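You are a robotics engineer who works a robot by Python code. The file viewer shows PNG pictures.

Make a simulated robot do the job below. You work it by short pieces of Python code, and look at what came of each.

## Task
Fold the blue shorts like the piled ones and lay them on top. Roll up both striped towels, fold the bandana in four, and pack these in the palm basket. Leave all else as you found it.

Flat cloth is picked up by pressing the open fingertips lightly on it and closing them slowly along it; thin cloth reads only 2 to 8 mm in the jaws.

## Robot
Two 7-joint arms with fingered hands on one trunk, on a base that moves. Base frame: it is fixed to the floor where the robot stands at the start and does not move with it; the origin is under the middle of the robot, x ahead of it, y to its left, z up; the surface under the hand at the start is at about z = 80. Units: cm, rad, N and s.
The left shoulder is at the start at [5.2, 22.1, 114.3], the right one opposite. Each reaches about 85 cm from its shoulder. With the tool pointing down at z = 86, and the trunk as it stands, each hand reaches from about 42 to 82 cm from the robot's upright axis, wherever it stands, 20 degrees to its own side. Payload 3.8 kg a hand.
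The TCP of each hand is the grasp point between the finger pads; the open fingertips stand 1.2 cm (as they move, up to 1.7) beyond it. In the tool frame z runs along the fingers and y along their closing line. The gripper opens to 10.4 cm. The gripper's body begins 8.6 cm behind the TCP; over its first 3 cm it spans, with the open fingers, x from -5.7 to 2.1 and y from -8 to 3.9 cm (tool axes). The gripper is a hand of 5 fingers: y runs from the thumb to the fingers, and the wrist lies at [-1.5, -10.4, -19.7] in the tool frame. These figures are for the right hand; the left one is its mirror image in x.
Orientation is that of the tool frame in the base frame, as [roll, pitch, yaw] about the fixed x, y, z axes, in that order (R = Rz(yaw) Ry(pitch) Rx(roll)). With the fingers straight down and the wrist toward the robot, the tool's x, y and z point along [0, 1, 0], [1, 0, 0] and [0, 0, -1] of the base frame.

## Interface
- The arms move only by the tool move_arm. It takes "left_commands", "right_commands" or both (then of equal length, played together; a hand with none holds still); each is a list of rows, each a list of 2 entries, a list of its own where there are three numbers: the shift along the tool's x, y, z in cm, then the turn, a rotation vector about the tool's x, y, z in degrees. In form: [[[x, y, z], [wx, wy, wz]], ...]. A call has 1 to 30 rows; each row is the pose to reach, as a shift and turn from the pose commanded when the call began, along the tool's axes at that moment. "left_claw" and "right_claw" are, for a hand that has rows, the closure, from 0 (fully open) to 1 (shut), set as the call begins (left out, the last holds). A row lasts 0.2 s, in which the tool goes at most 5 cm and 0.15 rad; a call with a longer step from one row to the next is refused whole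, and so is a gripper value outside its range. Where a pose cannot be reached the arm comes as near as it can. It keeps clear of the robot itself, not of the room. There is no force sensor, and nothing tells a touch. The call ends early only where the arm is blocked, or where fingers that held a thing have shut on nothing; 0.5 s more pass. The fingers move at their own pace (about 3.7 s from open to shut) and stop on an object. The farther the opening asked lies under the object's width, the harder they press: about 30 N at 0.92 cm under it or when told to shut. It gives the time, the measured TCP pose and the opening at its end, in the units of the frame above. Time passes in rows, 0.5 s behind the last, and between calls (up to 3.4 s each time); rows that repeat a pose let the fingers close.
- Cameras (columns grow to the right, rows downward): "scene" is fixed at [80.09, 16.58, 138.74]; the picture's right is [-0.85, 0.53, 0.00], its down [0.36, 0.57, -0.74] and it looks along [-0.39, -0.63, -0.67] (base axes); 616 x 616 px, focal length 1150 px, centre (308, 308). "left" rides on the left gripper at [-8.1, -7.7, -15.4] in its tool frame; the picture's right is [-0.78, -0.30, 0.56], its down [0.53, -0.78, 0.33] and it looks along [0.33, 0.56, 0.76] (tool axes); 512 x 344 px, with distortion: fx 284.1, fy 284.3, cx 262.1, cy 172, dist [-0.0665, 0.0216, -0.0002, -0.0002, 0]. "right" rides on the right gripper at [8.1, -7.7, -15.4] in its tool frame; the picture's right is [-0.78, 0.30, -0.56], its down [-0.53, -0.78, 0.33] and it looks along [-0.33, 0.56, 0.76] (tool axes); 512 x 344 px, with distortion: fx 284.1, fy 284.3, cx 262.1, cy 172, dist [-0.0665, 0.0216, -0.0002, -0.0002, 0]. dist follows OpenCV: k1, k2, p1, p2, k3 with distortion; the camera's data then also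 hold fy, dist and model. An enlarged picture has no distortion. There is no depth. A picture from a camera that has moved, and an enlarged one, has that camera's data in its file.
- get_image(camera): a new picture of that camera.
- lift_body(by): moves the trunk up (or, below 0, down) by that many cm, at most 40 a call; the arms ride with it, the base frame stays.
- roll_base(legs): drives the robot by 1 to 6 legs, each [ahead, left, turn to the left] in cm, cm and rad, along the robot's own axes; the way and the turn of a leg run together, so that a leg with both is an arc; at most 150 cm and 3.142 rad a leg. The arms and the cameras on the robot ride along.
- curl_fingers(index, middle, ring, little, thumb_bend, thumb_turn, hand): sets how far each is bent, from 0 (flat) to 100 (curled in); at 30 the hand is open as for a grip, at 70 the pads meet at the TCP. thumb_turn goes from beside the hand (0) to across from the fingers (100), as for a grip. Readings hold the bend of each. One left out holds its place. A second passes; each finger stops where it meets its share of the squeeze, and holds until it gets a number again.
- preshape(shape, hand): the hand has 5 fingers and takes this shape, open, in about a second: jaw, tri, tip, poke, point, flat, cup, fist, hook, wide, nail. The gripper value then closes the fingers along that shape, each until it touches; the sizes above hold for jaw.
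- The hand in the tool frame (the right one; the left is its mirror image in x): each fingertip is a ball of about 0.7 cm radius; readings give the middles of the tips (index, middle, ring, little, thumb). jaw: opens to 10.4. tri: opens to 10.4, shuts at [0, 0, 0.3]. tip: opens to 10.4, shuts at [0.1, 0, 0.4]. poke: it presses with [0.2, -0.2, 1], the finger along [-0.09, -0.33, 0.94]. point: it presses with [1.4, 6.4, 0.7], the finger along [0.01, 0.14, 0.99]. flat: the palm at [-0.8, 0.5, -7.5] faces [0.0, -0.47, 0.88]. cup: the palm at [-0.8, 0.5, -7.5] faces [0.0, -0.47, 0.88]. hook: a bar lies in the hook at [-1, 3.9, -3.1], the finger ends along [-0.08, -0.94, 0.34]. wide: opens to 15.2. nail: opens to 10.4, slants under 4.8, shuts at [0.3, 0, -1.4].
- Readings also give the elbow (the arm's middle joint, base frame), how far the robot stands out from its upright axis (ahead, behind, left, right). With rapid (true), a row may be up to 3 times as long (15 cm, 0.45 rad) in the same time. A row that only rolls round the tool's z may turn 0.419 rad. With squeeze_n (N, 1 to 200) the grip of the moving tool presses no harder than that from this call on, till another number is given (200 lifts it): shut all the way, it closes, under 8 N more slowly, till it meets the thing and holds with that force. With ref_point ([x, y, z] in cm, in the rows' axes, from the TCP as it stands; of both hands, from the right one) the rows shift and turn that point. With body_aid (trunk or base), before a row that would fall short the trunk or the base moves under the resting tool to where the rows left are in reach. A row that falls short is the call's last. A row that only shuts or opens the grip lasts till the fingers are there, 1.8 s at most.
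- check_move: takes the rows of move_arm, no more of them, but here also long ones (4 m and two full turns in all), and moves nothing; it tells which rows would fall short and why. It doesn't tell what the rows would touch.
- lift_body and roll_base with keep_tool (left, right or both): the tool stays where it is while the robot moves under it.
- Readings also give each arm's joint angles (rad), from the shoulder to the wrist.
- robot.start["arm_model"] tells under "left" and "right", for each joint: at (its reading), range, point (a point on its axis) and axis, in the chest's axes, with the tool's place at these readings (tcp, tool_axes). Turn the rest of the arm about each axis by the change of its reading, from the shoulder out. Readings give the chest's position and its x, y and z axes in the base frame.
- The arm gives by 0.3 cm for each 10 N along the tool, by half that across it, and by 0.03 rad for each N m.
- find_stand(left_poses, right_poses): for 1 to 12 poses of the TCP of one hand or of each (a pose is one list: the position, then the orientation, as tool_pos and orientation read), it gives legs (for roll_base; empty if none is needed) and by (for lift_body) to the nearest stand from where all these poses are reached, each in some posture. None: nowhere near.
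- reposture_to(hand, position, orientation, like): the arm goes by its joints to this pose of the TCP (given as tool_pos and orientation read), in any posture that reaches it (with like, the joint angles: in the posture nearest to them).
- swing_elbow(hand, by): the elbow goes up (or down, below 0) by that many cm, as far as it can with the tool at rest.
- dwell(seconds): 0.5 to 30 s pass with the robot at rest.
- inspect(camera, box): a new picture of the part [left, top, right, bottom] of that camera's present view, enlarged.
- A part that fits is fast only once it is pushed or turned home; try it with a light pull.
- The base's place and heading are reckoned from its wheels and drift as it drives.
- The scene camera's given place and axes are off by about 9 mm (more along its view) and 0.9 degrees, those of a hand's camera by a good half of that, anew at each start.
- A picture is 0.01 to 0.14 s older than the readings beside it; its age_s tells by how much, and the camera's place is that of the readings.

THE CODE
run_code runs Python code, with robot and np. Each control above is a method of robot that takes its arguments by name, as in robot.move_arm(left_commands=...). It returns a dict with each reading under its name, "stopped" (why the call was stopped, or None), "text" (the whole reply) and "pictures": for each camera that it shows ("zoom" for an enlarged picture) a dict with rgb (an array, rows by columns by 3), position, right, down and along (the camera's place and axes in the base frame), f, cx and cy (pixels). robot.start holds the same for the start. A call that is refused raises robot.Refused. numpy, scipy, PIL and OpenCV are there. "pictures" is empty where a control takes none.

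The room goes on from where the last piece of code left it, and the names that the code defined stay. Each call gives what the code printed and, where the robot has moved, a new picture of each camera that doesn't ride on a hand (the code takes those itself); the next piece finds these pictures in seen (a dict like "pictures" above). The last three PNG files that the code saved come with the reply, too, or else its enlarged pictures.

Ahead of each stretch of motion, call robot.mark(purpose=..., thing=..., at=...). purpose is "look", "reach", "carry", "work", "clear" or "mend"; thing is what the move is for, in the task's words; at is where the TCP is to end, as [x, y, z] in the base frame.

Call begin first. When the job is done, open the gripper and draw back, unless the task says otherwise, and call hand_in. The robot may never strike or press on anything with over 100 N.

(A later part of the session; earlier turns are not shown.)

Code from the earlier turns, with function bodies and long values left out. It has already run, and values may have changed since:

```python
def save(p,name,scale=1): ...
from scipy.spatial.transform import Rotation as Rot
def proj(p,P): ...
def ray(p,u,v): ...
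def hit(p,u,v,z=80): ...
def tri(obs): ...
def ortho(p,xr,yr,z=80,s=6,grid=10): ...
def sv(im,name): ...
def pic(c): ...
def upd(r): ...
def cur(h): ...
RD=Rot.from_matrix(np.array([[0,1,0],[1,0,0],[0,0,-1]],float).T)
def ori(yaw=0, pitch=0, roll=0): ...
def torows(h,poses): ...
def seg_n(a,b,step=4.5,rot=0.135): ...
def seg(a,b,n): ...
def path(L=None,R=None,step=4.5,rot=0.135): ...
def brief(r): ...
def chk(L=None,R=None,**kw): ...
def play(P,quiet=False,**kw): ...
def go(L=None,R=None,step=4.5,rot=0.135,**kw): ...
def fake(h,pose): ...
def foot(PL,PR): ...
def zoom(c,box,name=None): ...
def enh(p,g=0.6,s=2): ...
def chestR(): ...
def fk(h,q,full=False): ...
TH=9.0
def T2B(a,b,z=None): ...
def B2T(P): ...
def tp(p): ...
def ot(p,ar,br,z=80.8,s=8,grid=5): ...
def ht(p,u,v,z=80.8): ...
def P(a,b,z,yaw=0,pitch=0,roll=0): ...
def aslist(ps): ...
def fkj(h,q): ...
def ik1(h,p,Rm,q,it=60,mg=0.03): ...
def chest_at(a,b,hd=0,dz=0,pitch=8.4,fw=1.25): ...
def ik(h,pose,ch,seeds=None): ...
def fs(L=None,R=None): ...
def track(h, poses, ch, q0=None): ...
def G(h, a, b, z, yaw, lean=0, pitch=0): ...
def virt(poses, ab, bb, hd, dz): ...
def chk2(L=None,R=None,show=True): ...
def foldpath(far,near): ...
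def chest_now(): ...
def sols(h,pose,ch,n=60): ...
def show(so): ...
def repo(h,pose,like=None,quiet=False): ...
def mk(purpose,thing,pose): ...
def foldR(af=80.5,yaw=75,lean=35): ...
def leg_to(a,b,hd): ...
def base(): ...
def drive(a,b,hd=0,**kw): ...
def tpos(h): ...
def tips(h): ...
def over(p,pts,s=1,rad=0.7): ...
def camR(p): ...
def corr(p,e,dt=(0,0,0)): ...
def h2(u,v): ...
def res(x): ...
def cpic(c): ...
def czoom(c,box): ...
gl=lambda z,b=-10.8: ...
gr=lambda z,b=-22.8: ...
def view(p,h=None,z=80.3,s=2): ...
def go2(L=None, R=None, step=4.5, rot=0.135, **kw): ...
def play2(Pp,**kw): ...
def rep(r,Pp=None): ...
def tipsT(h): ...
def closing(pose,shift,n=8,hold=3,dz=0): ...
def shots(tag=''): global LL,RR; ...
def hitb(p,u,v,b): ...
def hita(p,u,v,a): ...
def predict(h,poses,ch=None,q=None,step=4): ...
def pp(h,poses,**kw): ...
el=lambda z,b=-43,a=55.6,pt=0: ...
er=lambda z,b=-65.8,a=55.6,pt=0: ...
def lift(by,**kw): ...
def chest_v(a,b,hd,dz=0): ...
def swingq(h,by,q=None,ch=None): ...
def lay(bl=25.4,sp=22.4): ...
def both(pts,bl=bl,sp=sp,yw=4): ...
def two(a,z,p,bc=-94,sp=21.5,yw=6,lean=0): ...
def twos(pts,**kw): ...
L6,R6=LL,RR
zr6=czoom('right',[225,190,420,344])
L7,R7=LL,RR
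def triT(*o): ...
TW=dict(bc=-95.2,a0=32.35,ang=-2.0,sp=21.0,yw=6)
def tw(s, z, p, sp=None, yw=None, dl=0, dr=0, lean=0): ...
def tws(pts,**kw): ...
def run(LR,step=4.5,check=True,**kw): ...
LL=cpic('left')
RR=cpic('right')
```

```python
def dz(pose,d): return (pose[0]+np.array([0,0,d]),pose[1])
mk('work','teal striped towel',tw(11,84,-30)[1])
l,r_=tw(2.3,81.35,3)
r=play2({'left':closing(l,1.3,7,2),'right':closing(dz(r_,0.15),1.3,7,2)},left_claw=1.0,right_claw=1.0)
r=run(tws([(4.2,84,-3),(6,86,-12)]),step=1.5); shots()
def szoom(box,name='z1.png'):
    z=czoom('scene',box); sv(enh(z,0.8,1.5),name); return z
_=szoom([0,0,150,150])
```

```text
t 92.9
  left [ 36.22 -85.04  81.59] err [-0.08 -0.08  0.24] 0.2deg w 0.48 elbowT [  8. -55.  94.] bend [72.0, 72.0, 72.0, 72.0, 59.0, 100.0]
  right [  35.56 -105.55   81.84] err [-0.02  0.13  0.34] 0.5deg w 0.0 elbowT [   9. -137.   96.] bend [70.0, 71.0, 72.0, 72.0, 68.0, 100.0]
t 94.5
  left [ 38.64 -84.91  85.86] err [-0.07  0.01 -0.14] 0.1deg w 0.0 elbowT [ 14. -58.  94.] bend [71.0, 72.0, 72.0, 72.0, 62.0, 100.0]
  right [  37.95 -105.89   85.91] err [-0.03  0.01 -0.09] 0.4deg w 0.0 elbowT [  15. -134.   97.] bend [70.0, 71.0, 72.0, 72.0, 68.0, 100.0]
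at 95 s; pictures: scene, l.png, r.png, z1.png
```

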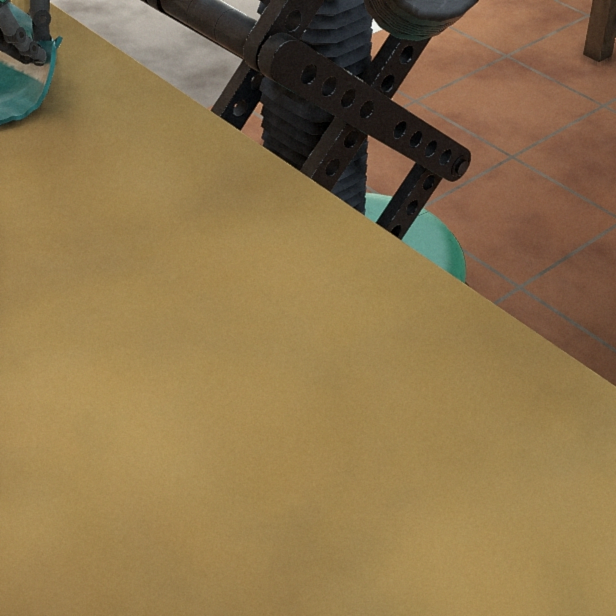

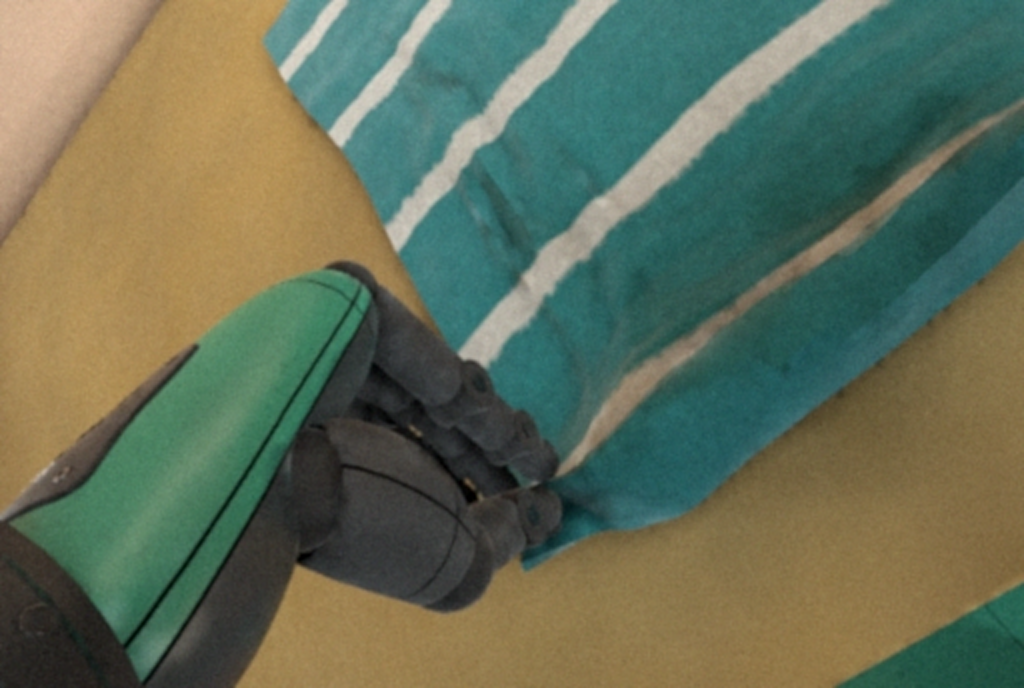

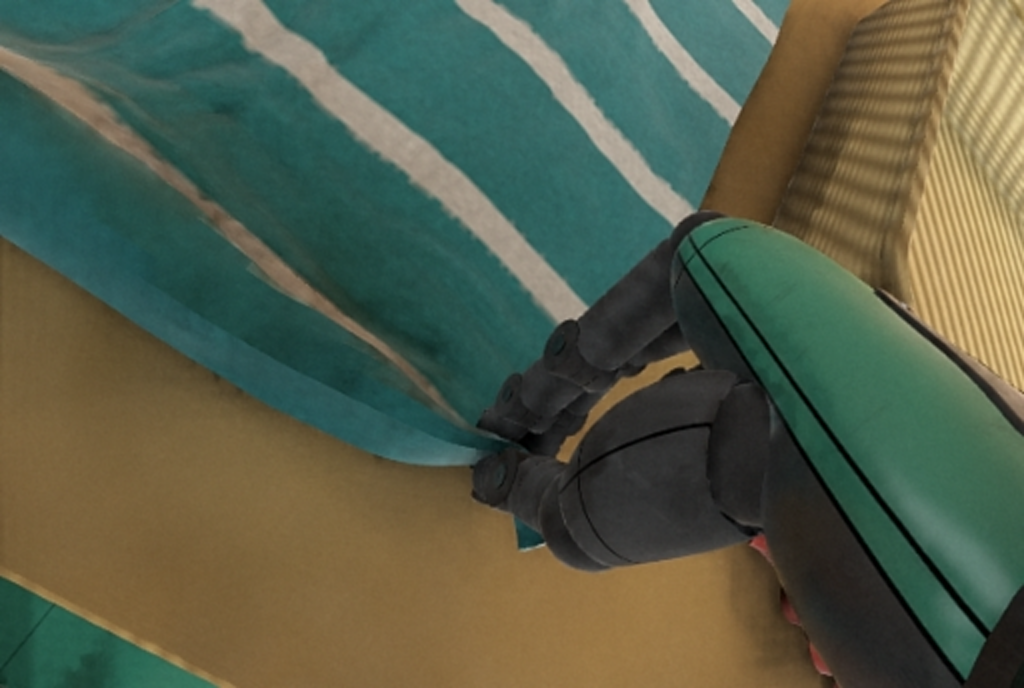

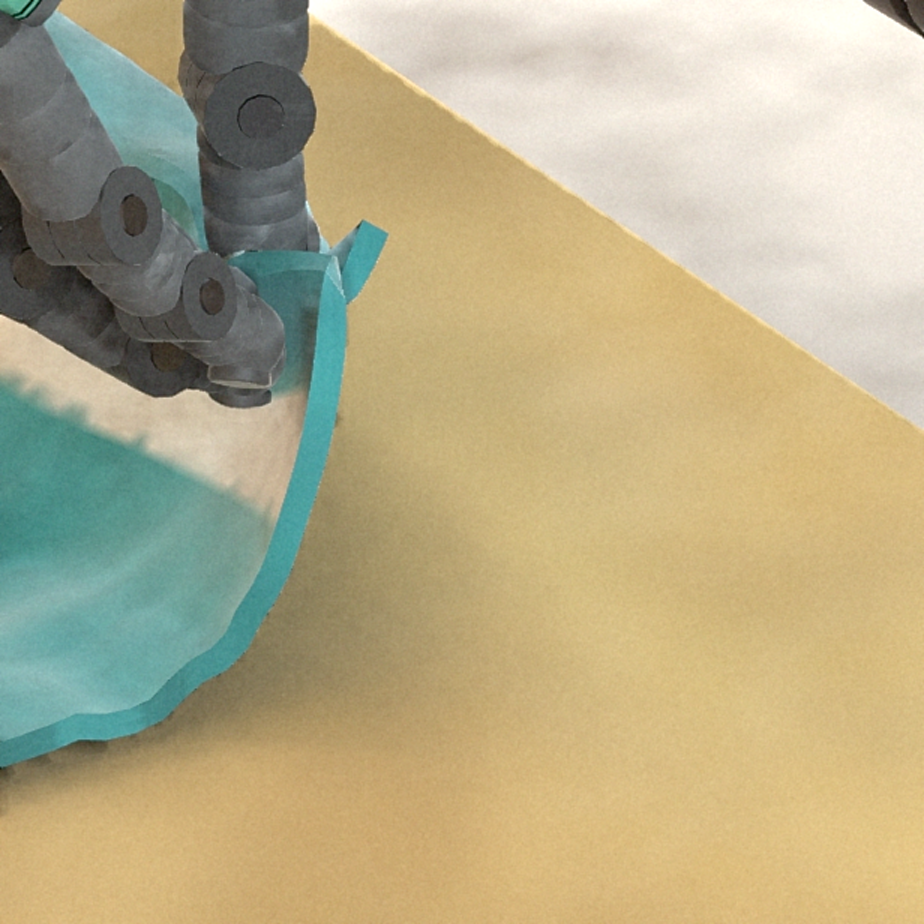

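```python
r=run(tws([(8.5,85.3,-25),(10,83.3,-35)]),step=1.5)
mk('work','teal striped towel',tw(14,84,-35)[1])
r=run(tws([(11.2,83.4,-35),(14,83.5,-33),(13.5,87,-20),(9,88,-5)]),step=[0.3,0.8,2,3],left_claw=0.66,right_claw=0.66); shots()
_=szoom([0,0,150,150])
```

```text
t 96.6
  left [ 42.71 -84.98  83.11] err [ 0.    0.08 -0.19] 0.3deg w 0.0 elbowT [ 20. -64.  96.] bend [71.0, 73.0, 72.0, 72.0, 62.0, 100.0]
  right [  41.97 -106.02   83.18] err [-0.01  0.02 -0.12] 0.3deg w 0.0 elbowT [  20. -129.   97.] bend [70.0, 71.0, 72.0, 72.0, 68.0, 100.0]
t 99.7
  left [ 41.59 -84.99  87.77] err [-0.12  0.03 -0.23] 0.4deg w 3.69 elbowT [ 15. -58.  95.] bend [56.0, 56.0, 56.0, 56.0, 56.0, 100.0]
  right [  40.94 -106.02   87.88] err [-0.04 -0.01 -0.12] 0.4deg w 3.57 elbowT [  15. -134.   97.] bend [56.0, 56.0, 56.0, 57.0, 56.0, 100.0]
at 100 s; pictures: scene, l.png, r.png, z1.png
```

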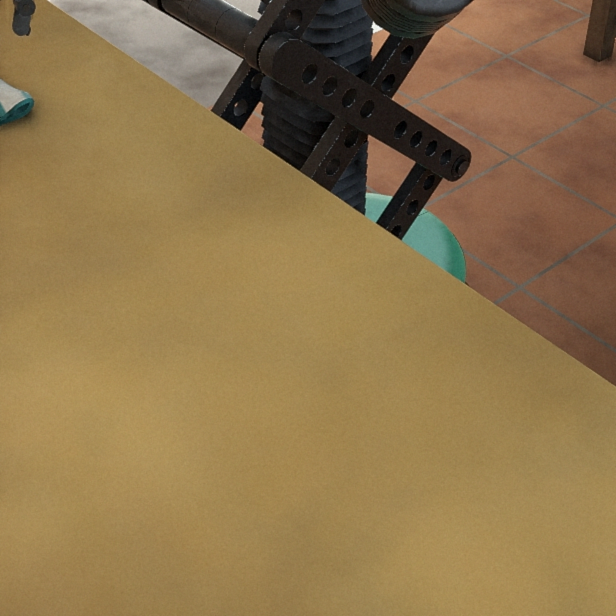

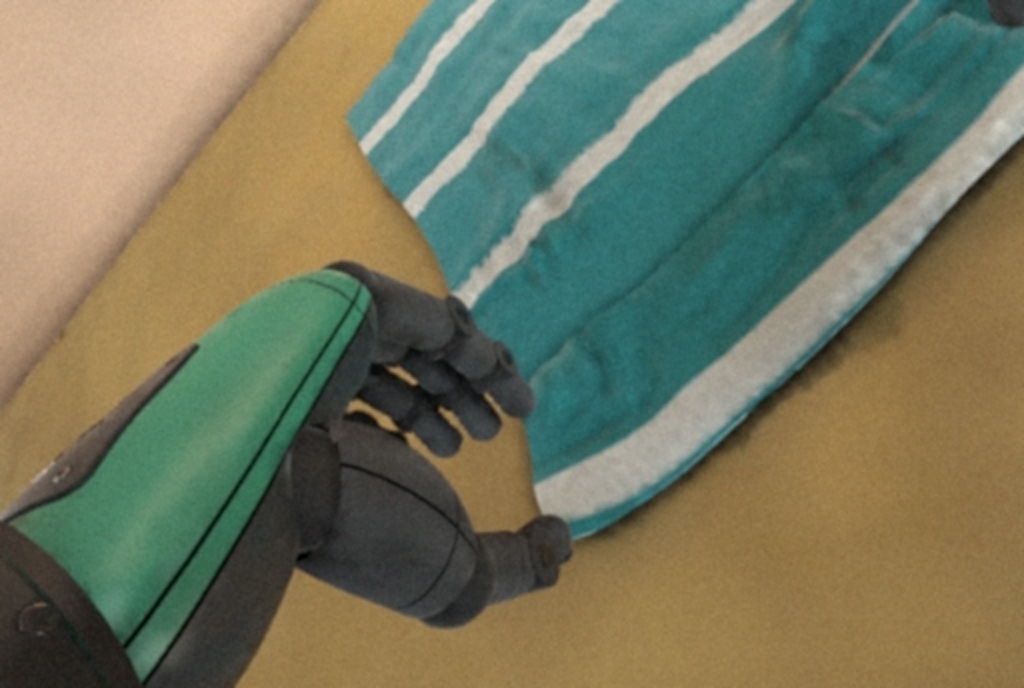

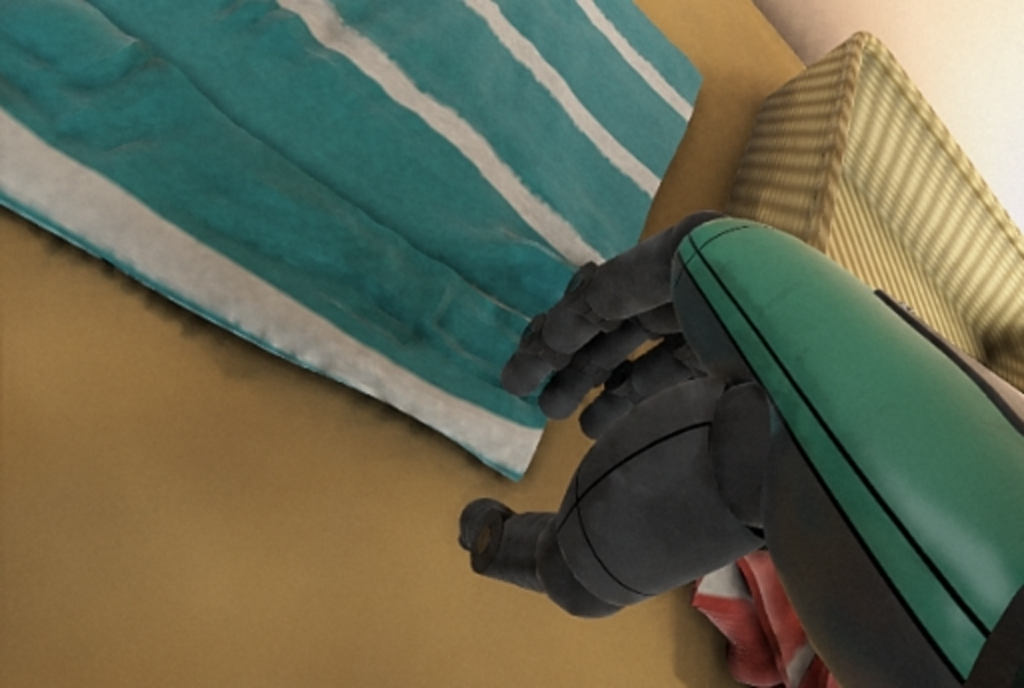

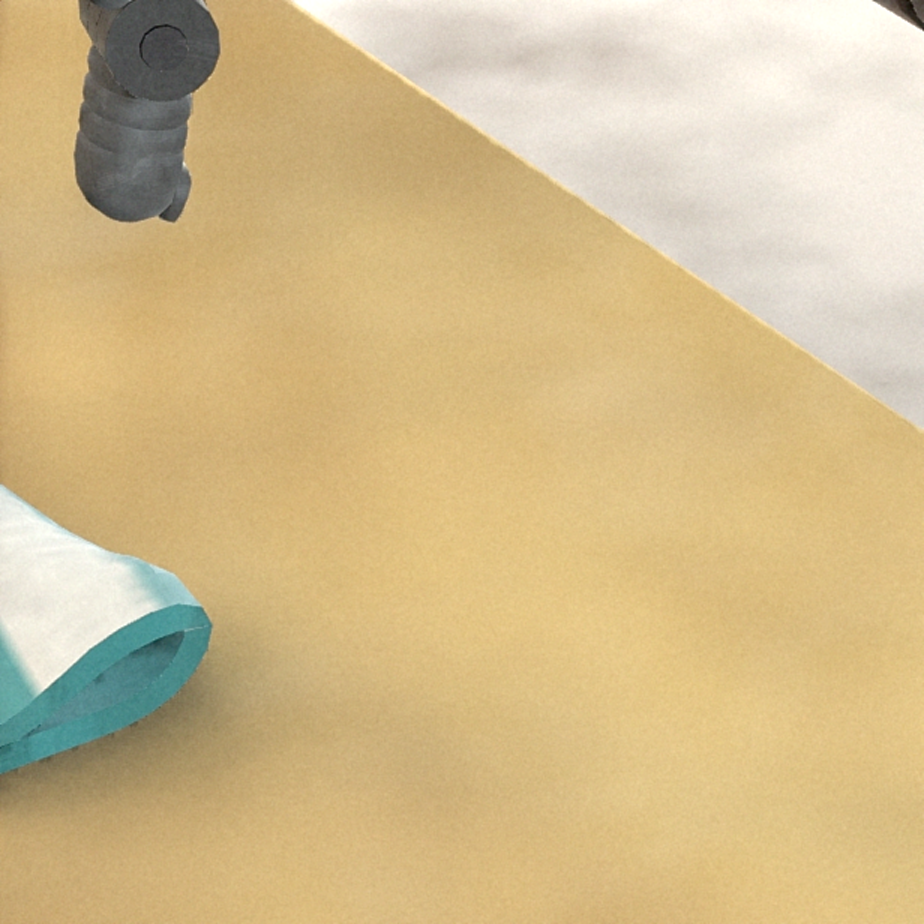

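```python
def omap(ar,br,z,s=14,g=2,name='o.png'): sv(np.hstack([ot(LL,ar,br,z,s,g),ot(RR,ar,br,z,s,g)]),name)
omap((30,70),(-118,-74),81.2)
```

```text
at 100 s; pictures: o.png
```

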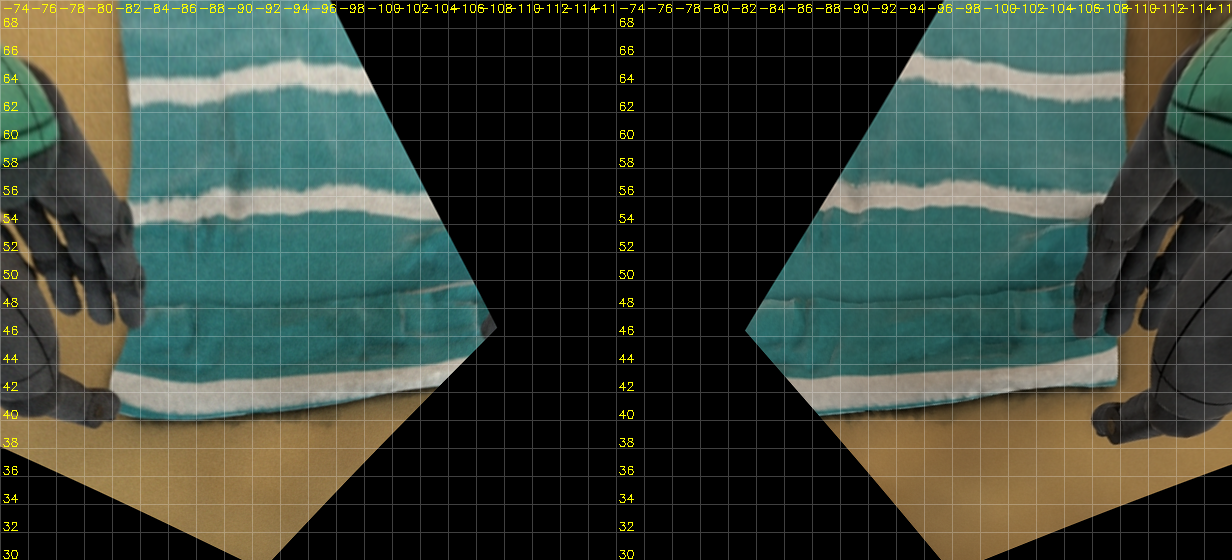

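```python
def ab(al,ar,zl,zr,p,bl=-85.3,br=-106.2,yw=5):
    f=lambda a,b,z,sg:(T2B(a,b,z),Rot.from_euler('z',TH-1,degrees=True)*Rot.from_euler('y',-p,degrees=True)*Rot.from_euler('z',sg*yw,degrees=True)*RD)
    return f(al,bl,zl,-1),f(ar,br,zr,1)
def abs_(pts,**kw):
    o=[ab(*p,**kw) for p in pts]; return [x[0] for x in o],[x[1] for x in o]
mk('reach','teal striped towel',ab(44.2,45.2,81.8,82,0)[1])
r=run(abs_([(44.2,45.2,84.5,84.7,0),(44.2,45.2,81.72,81.9,0)]),step=[0.6,0.5],left_claw=0,right_claw=0)
LL=cpic('left');RR=cpic('right');sv(view(LL,'left',80.7),'l.png');sv(view(RR,'right',80.7),'r.png');print(tipsT('left'),tipsT('right'))
```

```text
t 103.3
  left [ 44.2  -85.2   81.65] err [-0.    0.1  -0.07] 0.2deg w 10.32 elbowT [ 13. -58.  93.] bend [30.0, 30.0, 30.0, 30.0, 30.0, 97.0]
  right [  45.21 -106.18   81.89] err [ 0.01  0.02 -0.01] 0.4deg w 9.44 elbowT [  14. -134.   96.] bend [32.0, 30.0, 30.0, 33.0, 35.0, 97.0]
[[ 50.07 -86.41  81.43]
 [ 50.17 -84.74  81.23]
 [ 50.4  -83.06  81.56]
 [ 50.29 -81.52  83.58]
 [ 38.32 -84.57  81.48]] [[  50.92 -105.14   81.61]
 [  51.2  -106.78   81.52]
 [  51.42 -108.62   81.96]
 [  50.9  -109.98   83.8 ]
 [  39.37 -106.58   81.72]]
at 104 s; pictures: scene, l.png, r.png
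```

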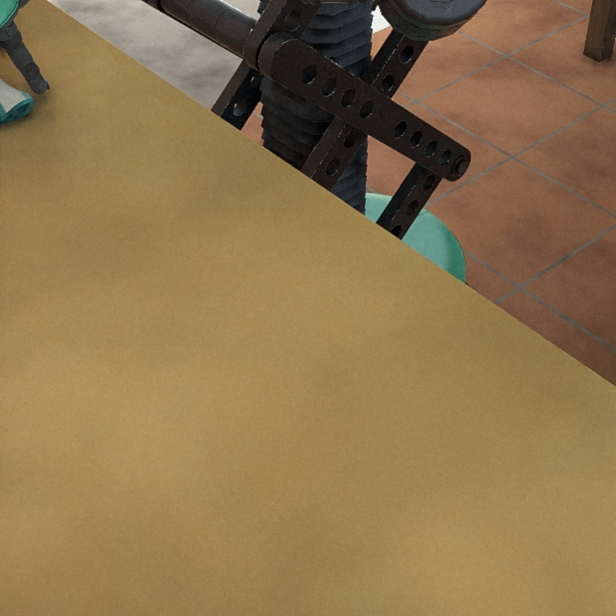

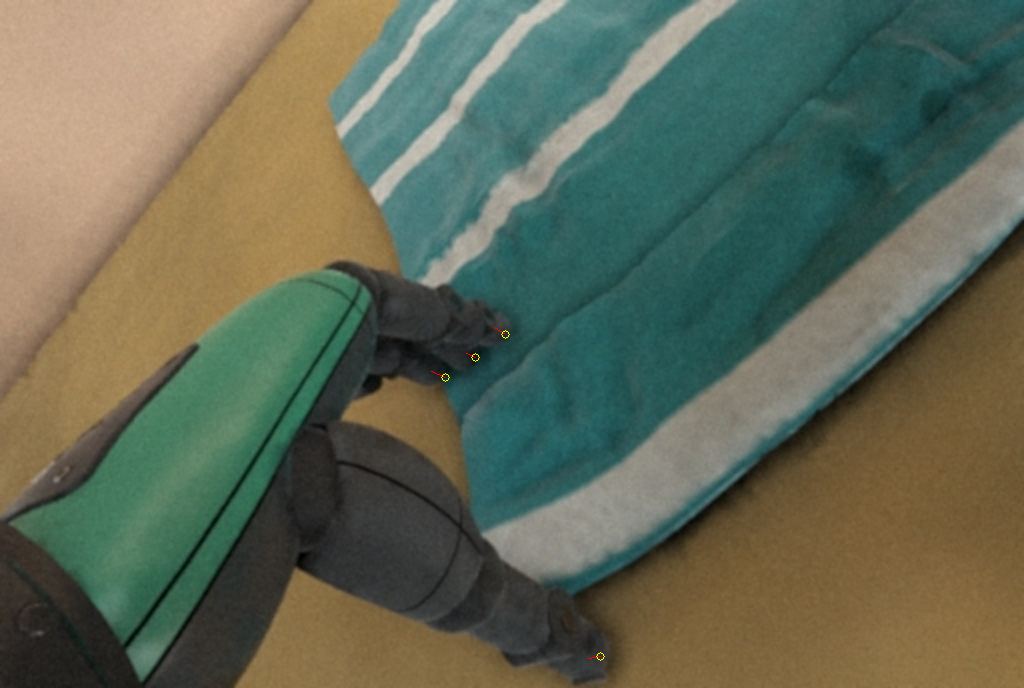

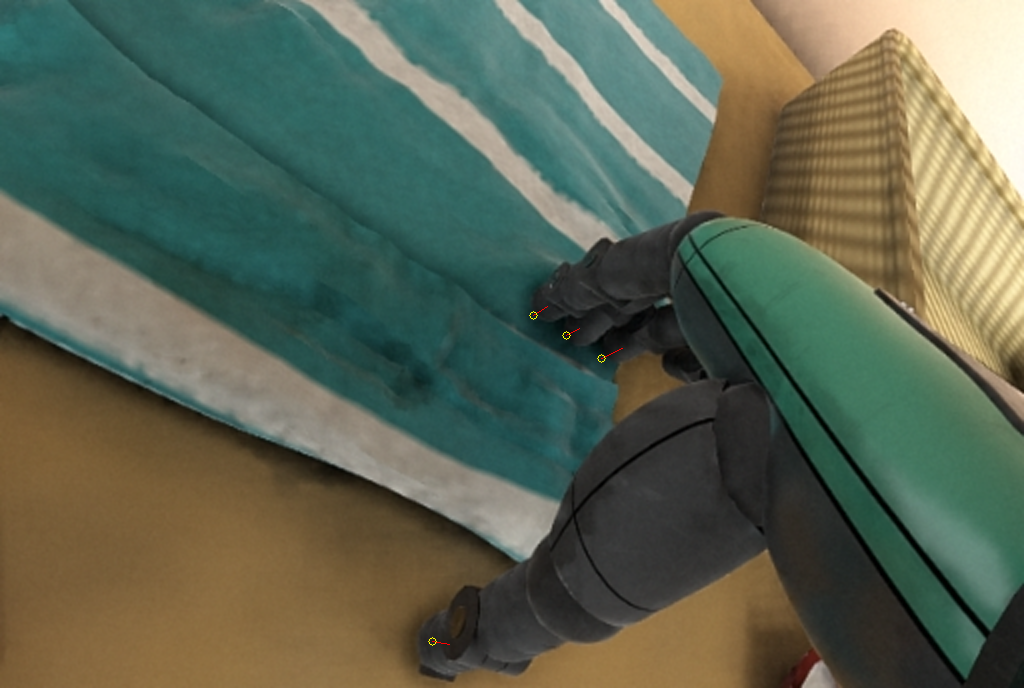

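```python
mk('work','teal striped towel',ab(39.8,40.6,82,82.2,0)[1])
n=10
L=[ab(44.2-2.7*(i+1)/n,0,81.97,0,0)[0] for i in range(n)];R=[ab(0,45.2-2.7*(i+1)/n,0,82.14,0)[1] for i in range(n)]
r=play2({'left':L,'right':R},left_claw=0.52,right_claw=0.52); shots(); _=szoom([0,0,150,150]);print(tipsT('left')[[0,1,4]],tipsT('right')[[0,1,4]])
```

```text
t 106.7
  left [ 41.48 -85.25  81.88] err [-0.02  0.05 -0.09] 0.2deg w 1.99 elbowT [ 12. -57.  93.] bend [66.0, 65.0, 69.0, 70.0, 59.0, 100.0]
  right [  42.56 -106.24   82.07] err [ 0.06 -0.04 -0.07] 0.1deg w 2.69 elbowT [  13. -135.   96.] bend [63.0, 61.0, 64.0, 65.0, 60.0, 100.0]
[[ 42.71 -86.06  81.51]
 [ 43.04 -84.27  81.41]
 [ 39.32 -85.07  81.61]] [[  44.2  -105.54   81.81]
 [  44.59 -107.15   81.77]
 [  40.56 -106.35   81.85]]
at 107 s; pictures: scene, l.png, r.png, z1.png
```

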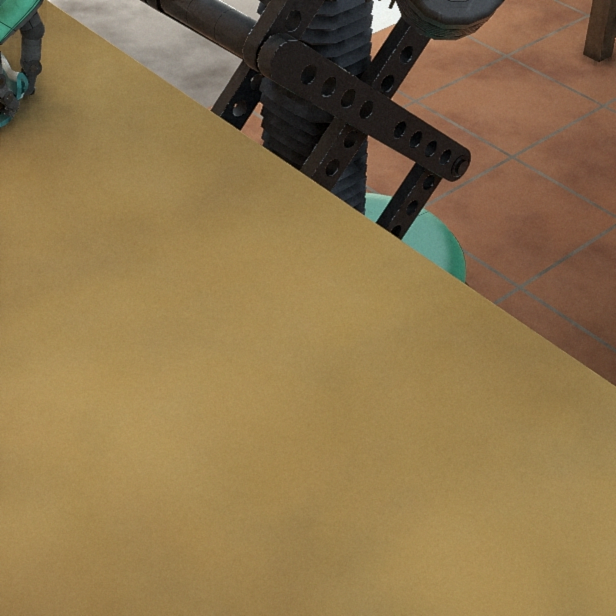

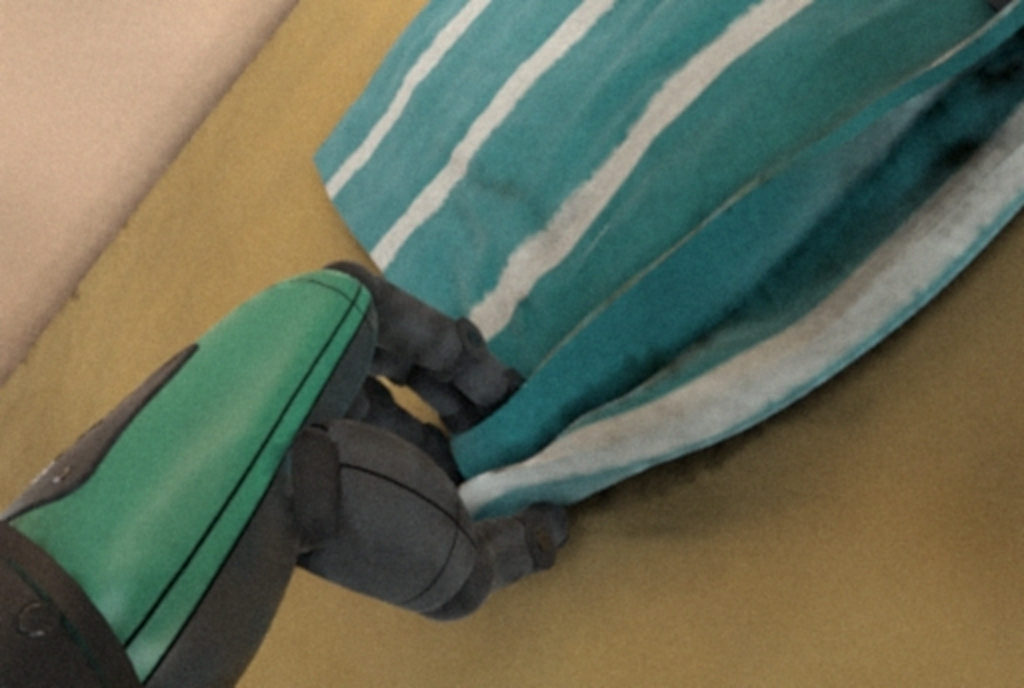

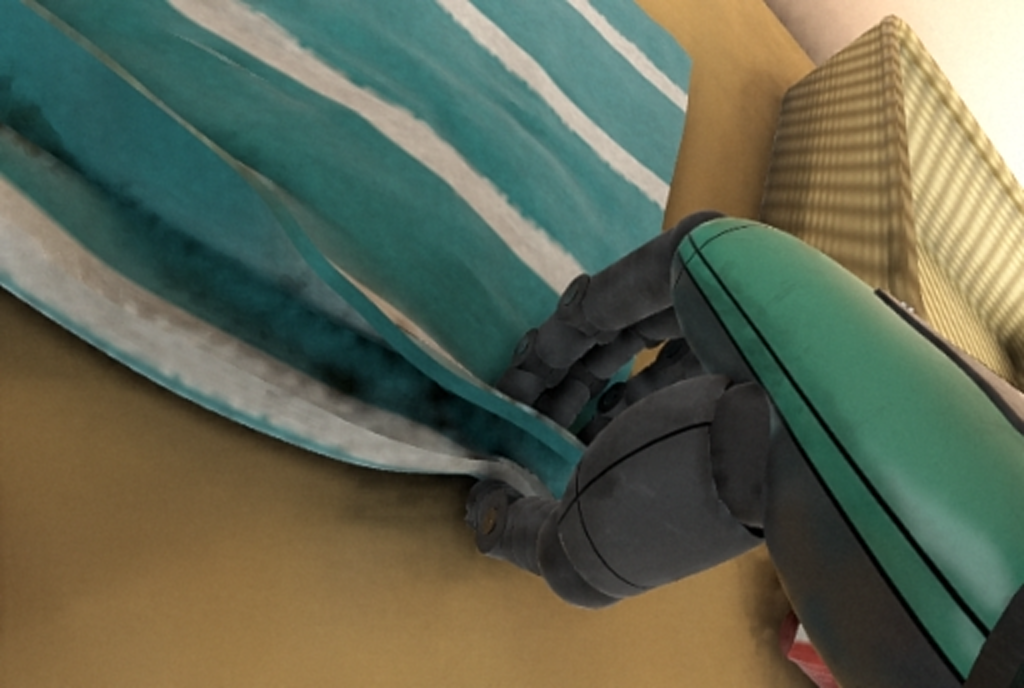

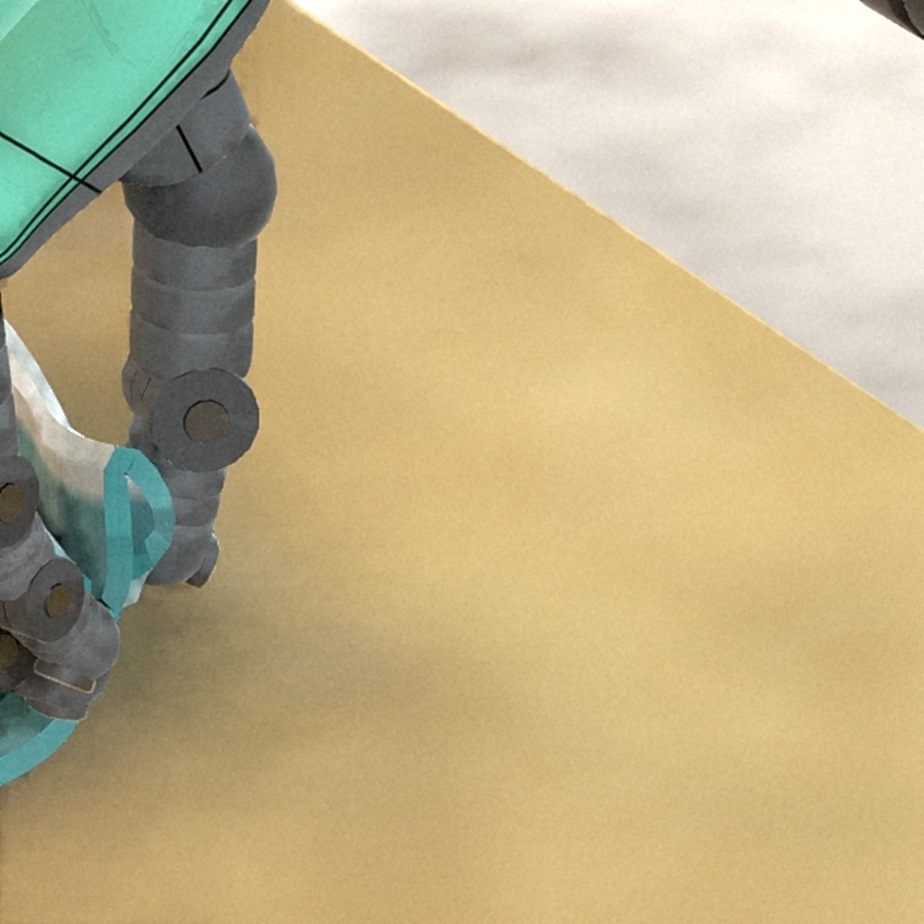

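```python
omap((30,70),(-118,-74),81.5,name='o0.png')
mk('mend','teal striped towel',ab(39.5,40.5,87,87,0)[1])
r=run(abs_([(41.3,42.3,82.6,82.8,0),(40.8,41.8,85.5,85.7,0),(39.5,40.5,87,87,0)]),step=[0.3,1,1.5],left_claw=0.5,right_claw=0.5); shots(); omap((28,70),(-118,-74),81.3)
```

```text
t 109.9
  left [ 39.43 -85.25  86.86] err [-0.07  0.05 -0.14] 0.4deg w 5.24 elbowT [ 13. -57.  94.] bend [50.0, 50.0, 50.0, 50.0, 50.0, 100.0]
  right [  40.46 -106.14   86.96] err [-0.04  0.06 -0.04] 0.1deg w 5.13 elbowT [  14. -135.   97.] bend [50.0, 50.0, 50.0, 50.0, 50.0, 100.0]
at 110 s; pictures: scene, l.png, r.png, o.png
```

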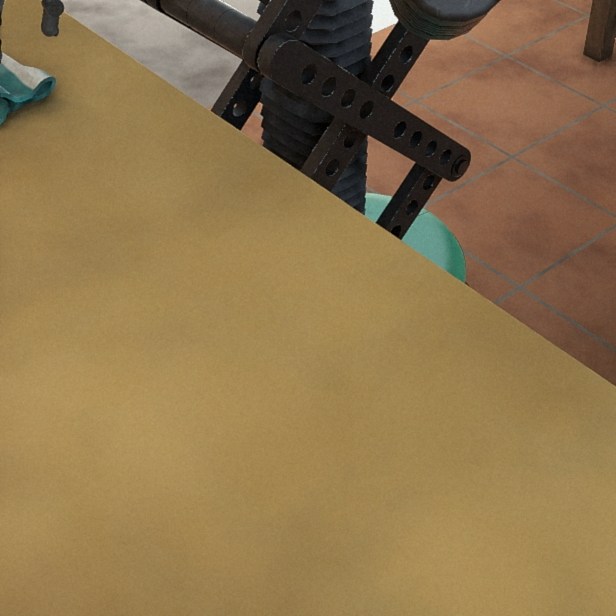

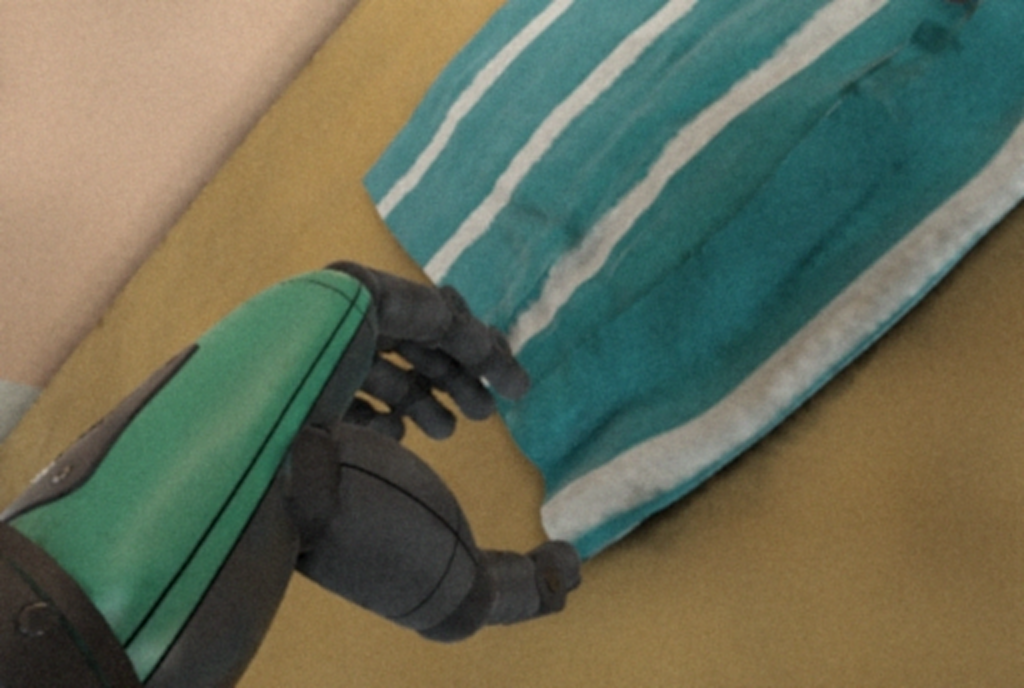

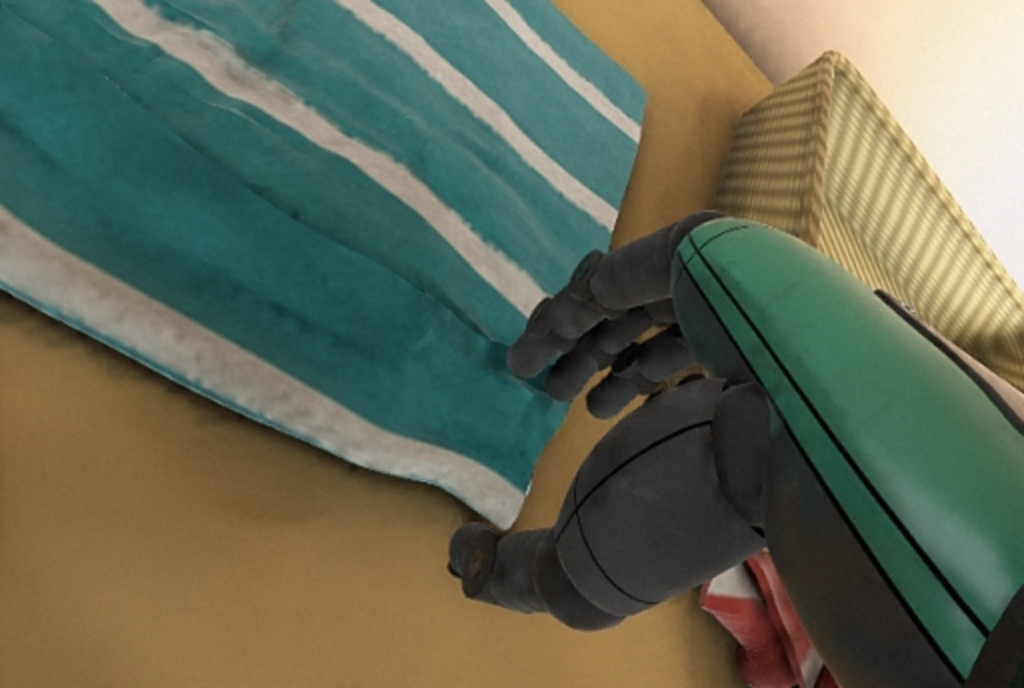

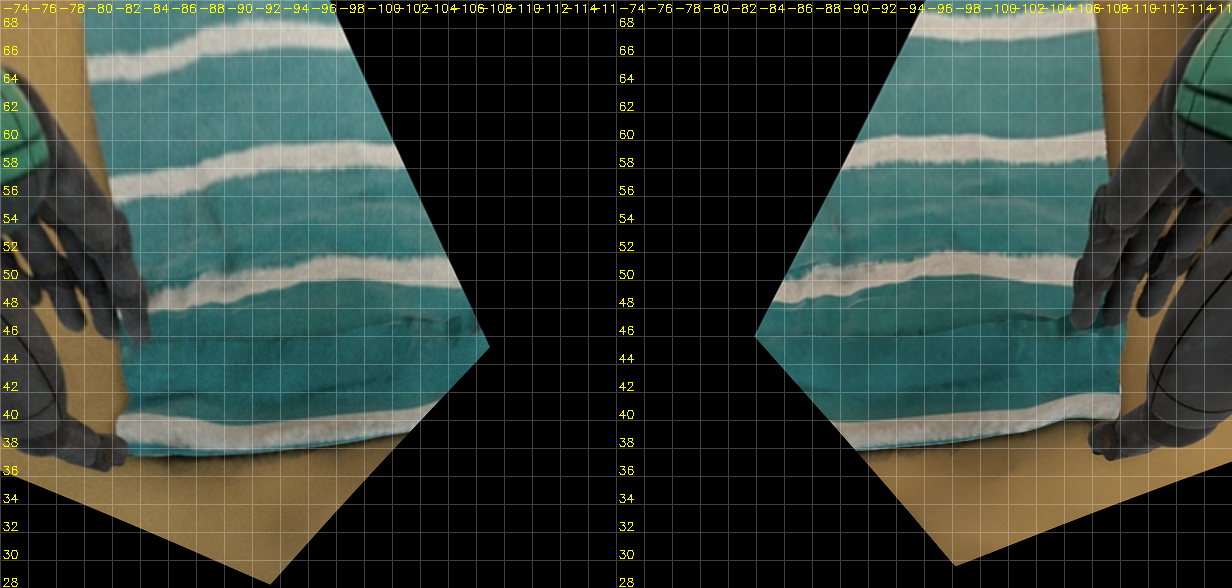

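```python
TW.update(bc=-96.4,a0=38.5,ang=5.0,sp=20.8,yw=6)
mk('work','teal striped towel',tw(6,83,-10)[1])
def zz(LR,d=0.2): return LR[0],[dz(p,d) for p in LR[1]]
r=run(zz(tws([(1.7,84,5),(1.6,81.65,5)])),step=[1.5,0.8],left_claw=0.57,right_claw=0.57)
print(tipsT('left')[[0,1,4]],tipsT('right')[[0,1,4]])
l,r_=tw(1.6,81.7,5)
r=play2({'left':closing(l,1.8,7,2),'right':closing(dz(r_,0.2),1.8,7,2)},left_claw=1.0,right_claw=1.0)
r=run(zz(tws([(4.0,83.2,-5),(5.2,83.6,-14)])),step=1.0); shots(); _=szoom([0,0,150,150])
```

```text
t 111.5
  left [ 39.09 -85.88  81.72] err [-0.1   0.02  0.07] 0.3deg w 4.33 elbowT [ 10. -57.  93.] bend [52.0, 52.0, 52.0, 53.0, 53.0, 100.0]
  right [  41.03 -106.56   82.26] err [0.03 0.06 0.41] 0.8deg w 4.51 elbowT [  11. -137.   97.] bend [52.0, 53.0, 53.0, 53.0, 53.0, 100.0]
[[ 42.14 -86.53  81.61]
 [ 42.11 -84.84  81.63]
 [ 36.12 -85.91  81.25]] [[  43.9  -105.41   82.12]
 [  44.13 -107.06   82.26]
 [  38.15 -107.08   81.71]]
t 113.8
  left [ 40.82 -85.95  81.89] err [-0.17 -0.02  0.19] 0.3deg w 0.0 elbowT [ 11. -58.  93.] bend [69.0, 70.0, 72.0, 72.0, 68.0, 100.0]
  right [  42.75 -106.12   82.35] err [-0.01  0.15  0.45] 0.7deg w 0.53 elbowT [  12. -136.   97.] bend [68.0, 70.0, 71.0, 71.0, 68.0, 100.0]
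t 115.9
  left [ 42.72 -85.54  83.36] err [-0.06  0.05 -0.24] 0.3deg w 0.0 elbowT [ 16. -61.  94.] bend [69.0, 70.0, 72.0, 72.0, 68.0, 100.0]
  right [  44.56 -106.28   83.7 ] err [-0.02  0.03 -0.1 ] 0.3deg w 0.1 elbowT [  18. -133.   97.] bend [69.0, 70.0, 71.0, 71.0, 68.0, 100.0]
at 116 s; pictures: scene, l.png, r.png, z1.png
```

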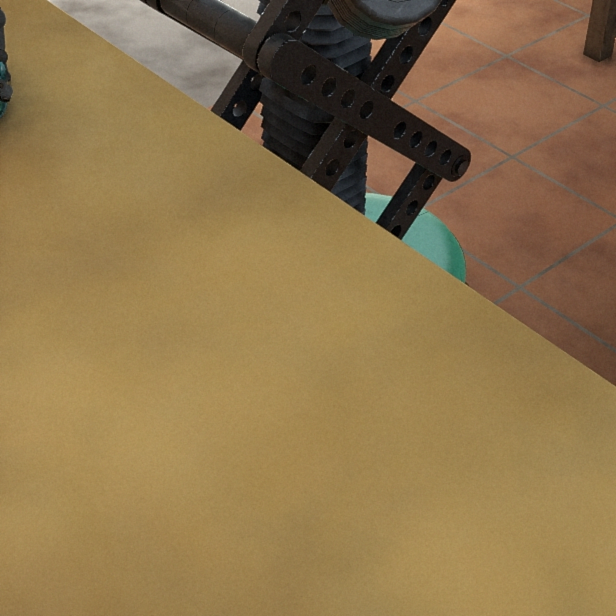

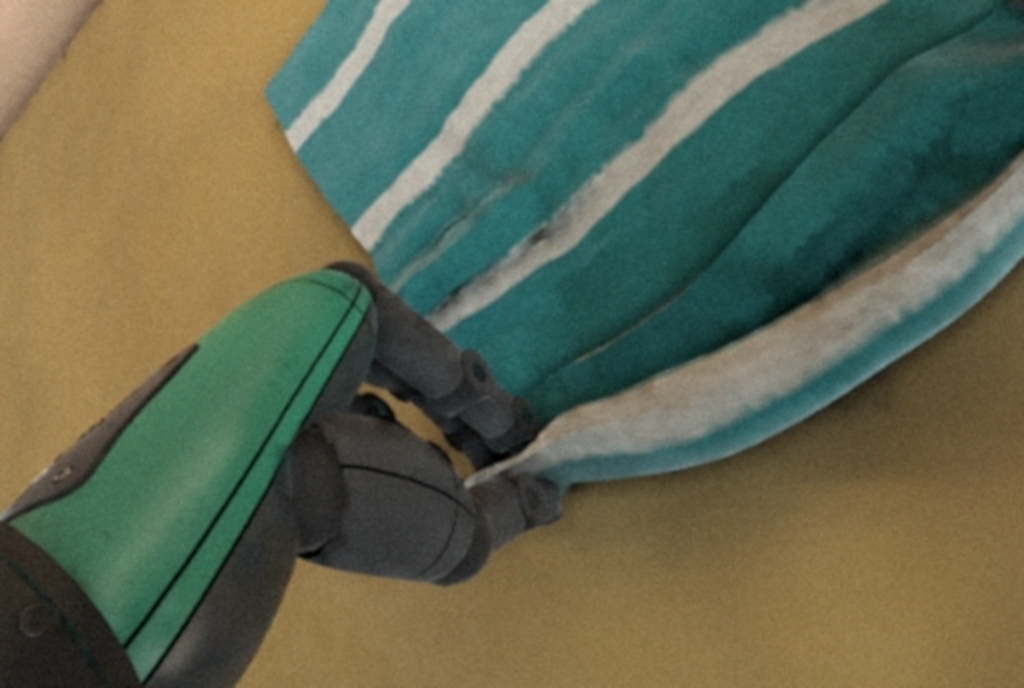

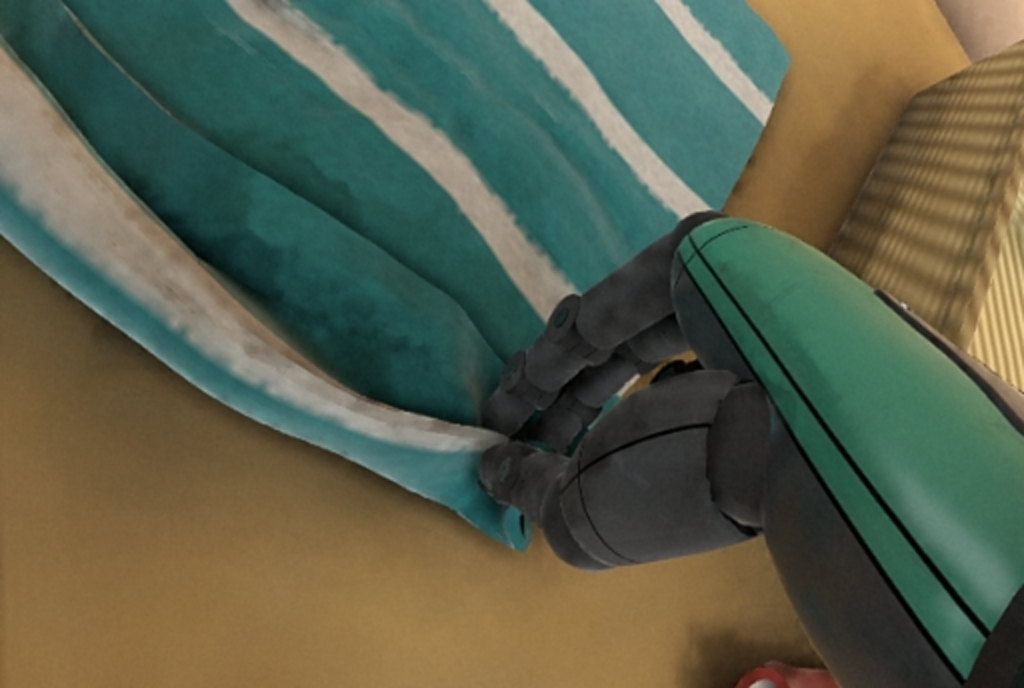

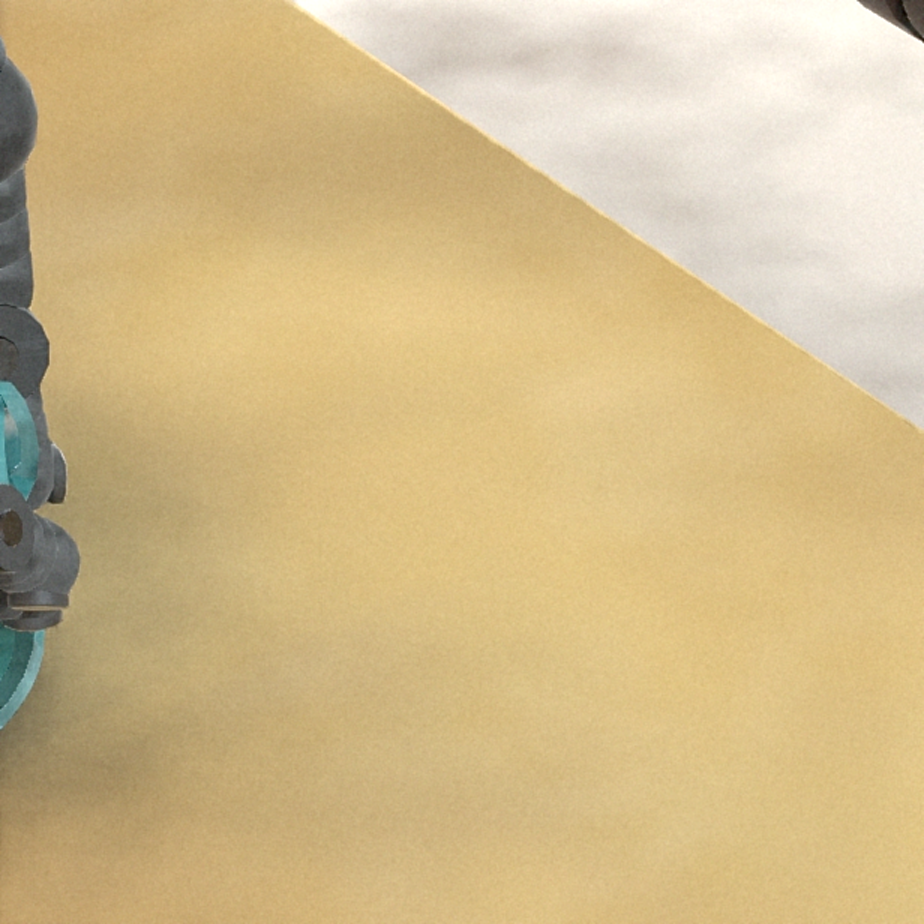

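```python
r=run(zz(tws([(7.3,83.4,-25)])),step=1.0)
r=run(zz(tws([(8.6,83.5,-16),(10.8,83.5,-10),(10.8,86.5,-5),(7.5,87.5,0)])),step=[0.3,0.8,1.6,2],left_claw=0.68,right_claw=0.68); shots(); omap((28,70),(-118,-74),82)
```

```text
t 117.1
  left [ 44.8  -85.31  83.15] err [-0.07  0.1  -0.25] 0.3deg w 0.0 elbowT [ 19. -63.  95.] bend [69.0, 70.0, 72.0, 72.0, 68.0, 100.0]
  right [  46.69 -106.11   83.51] err [ 0.01  0.01 -0.09] 0.5deg w 0.09 elbowT [  21. -129.   98.] bend [69.0, 70.0, 71.0, 71.0, 69.0, 100.0]
t 120.3
  left [ 45.06 -85.27  87.29] err [-0.01  0.12 -0.21] 0.2deg w 3.38 elbowT [ 16. -60.  94.] bend [57.0, 57.0, 57.0, 57.0, 57.0, 100.0]
  right [  46.88 -106.06   87.55] err [-0.    0.05 -0.15] 0.2deg w 3.47 elbowT [  17. -134.   98.] bend [57.0, 57.0, 57.0, 57.0, 56.0, 100.0]
at 120 s; pictures: scene, l.png, r.png, o.png
```

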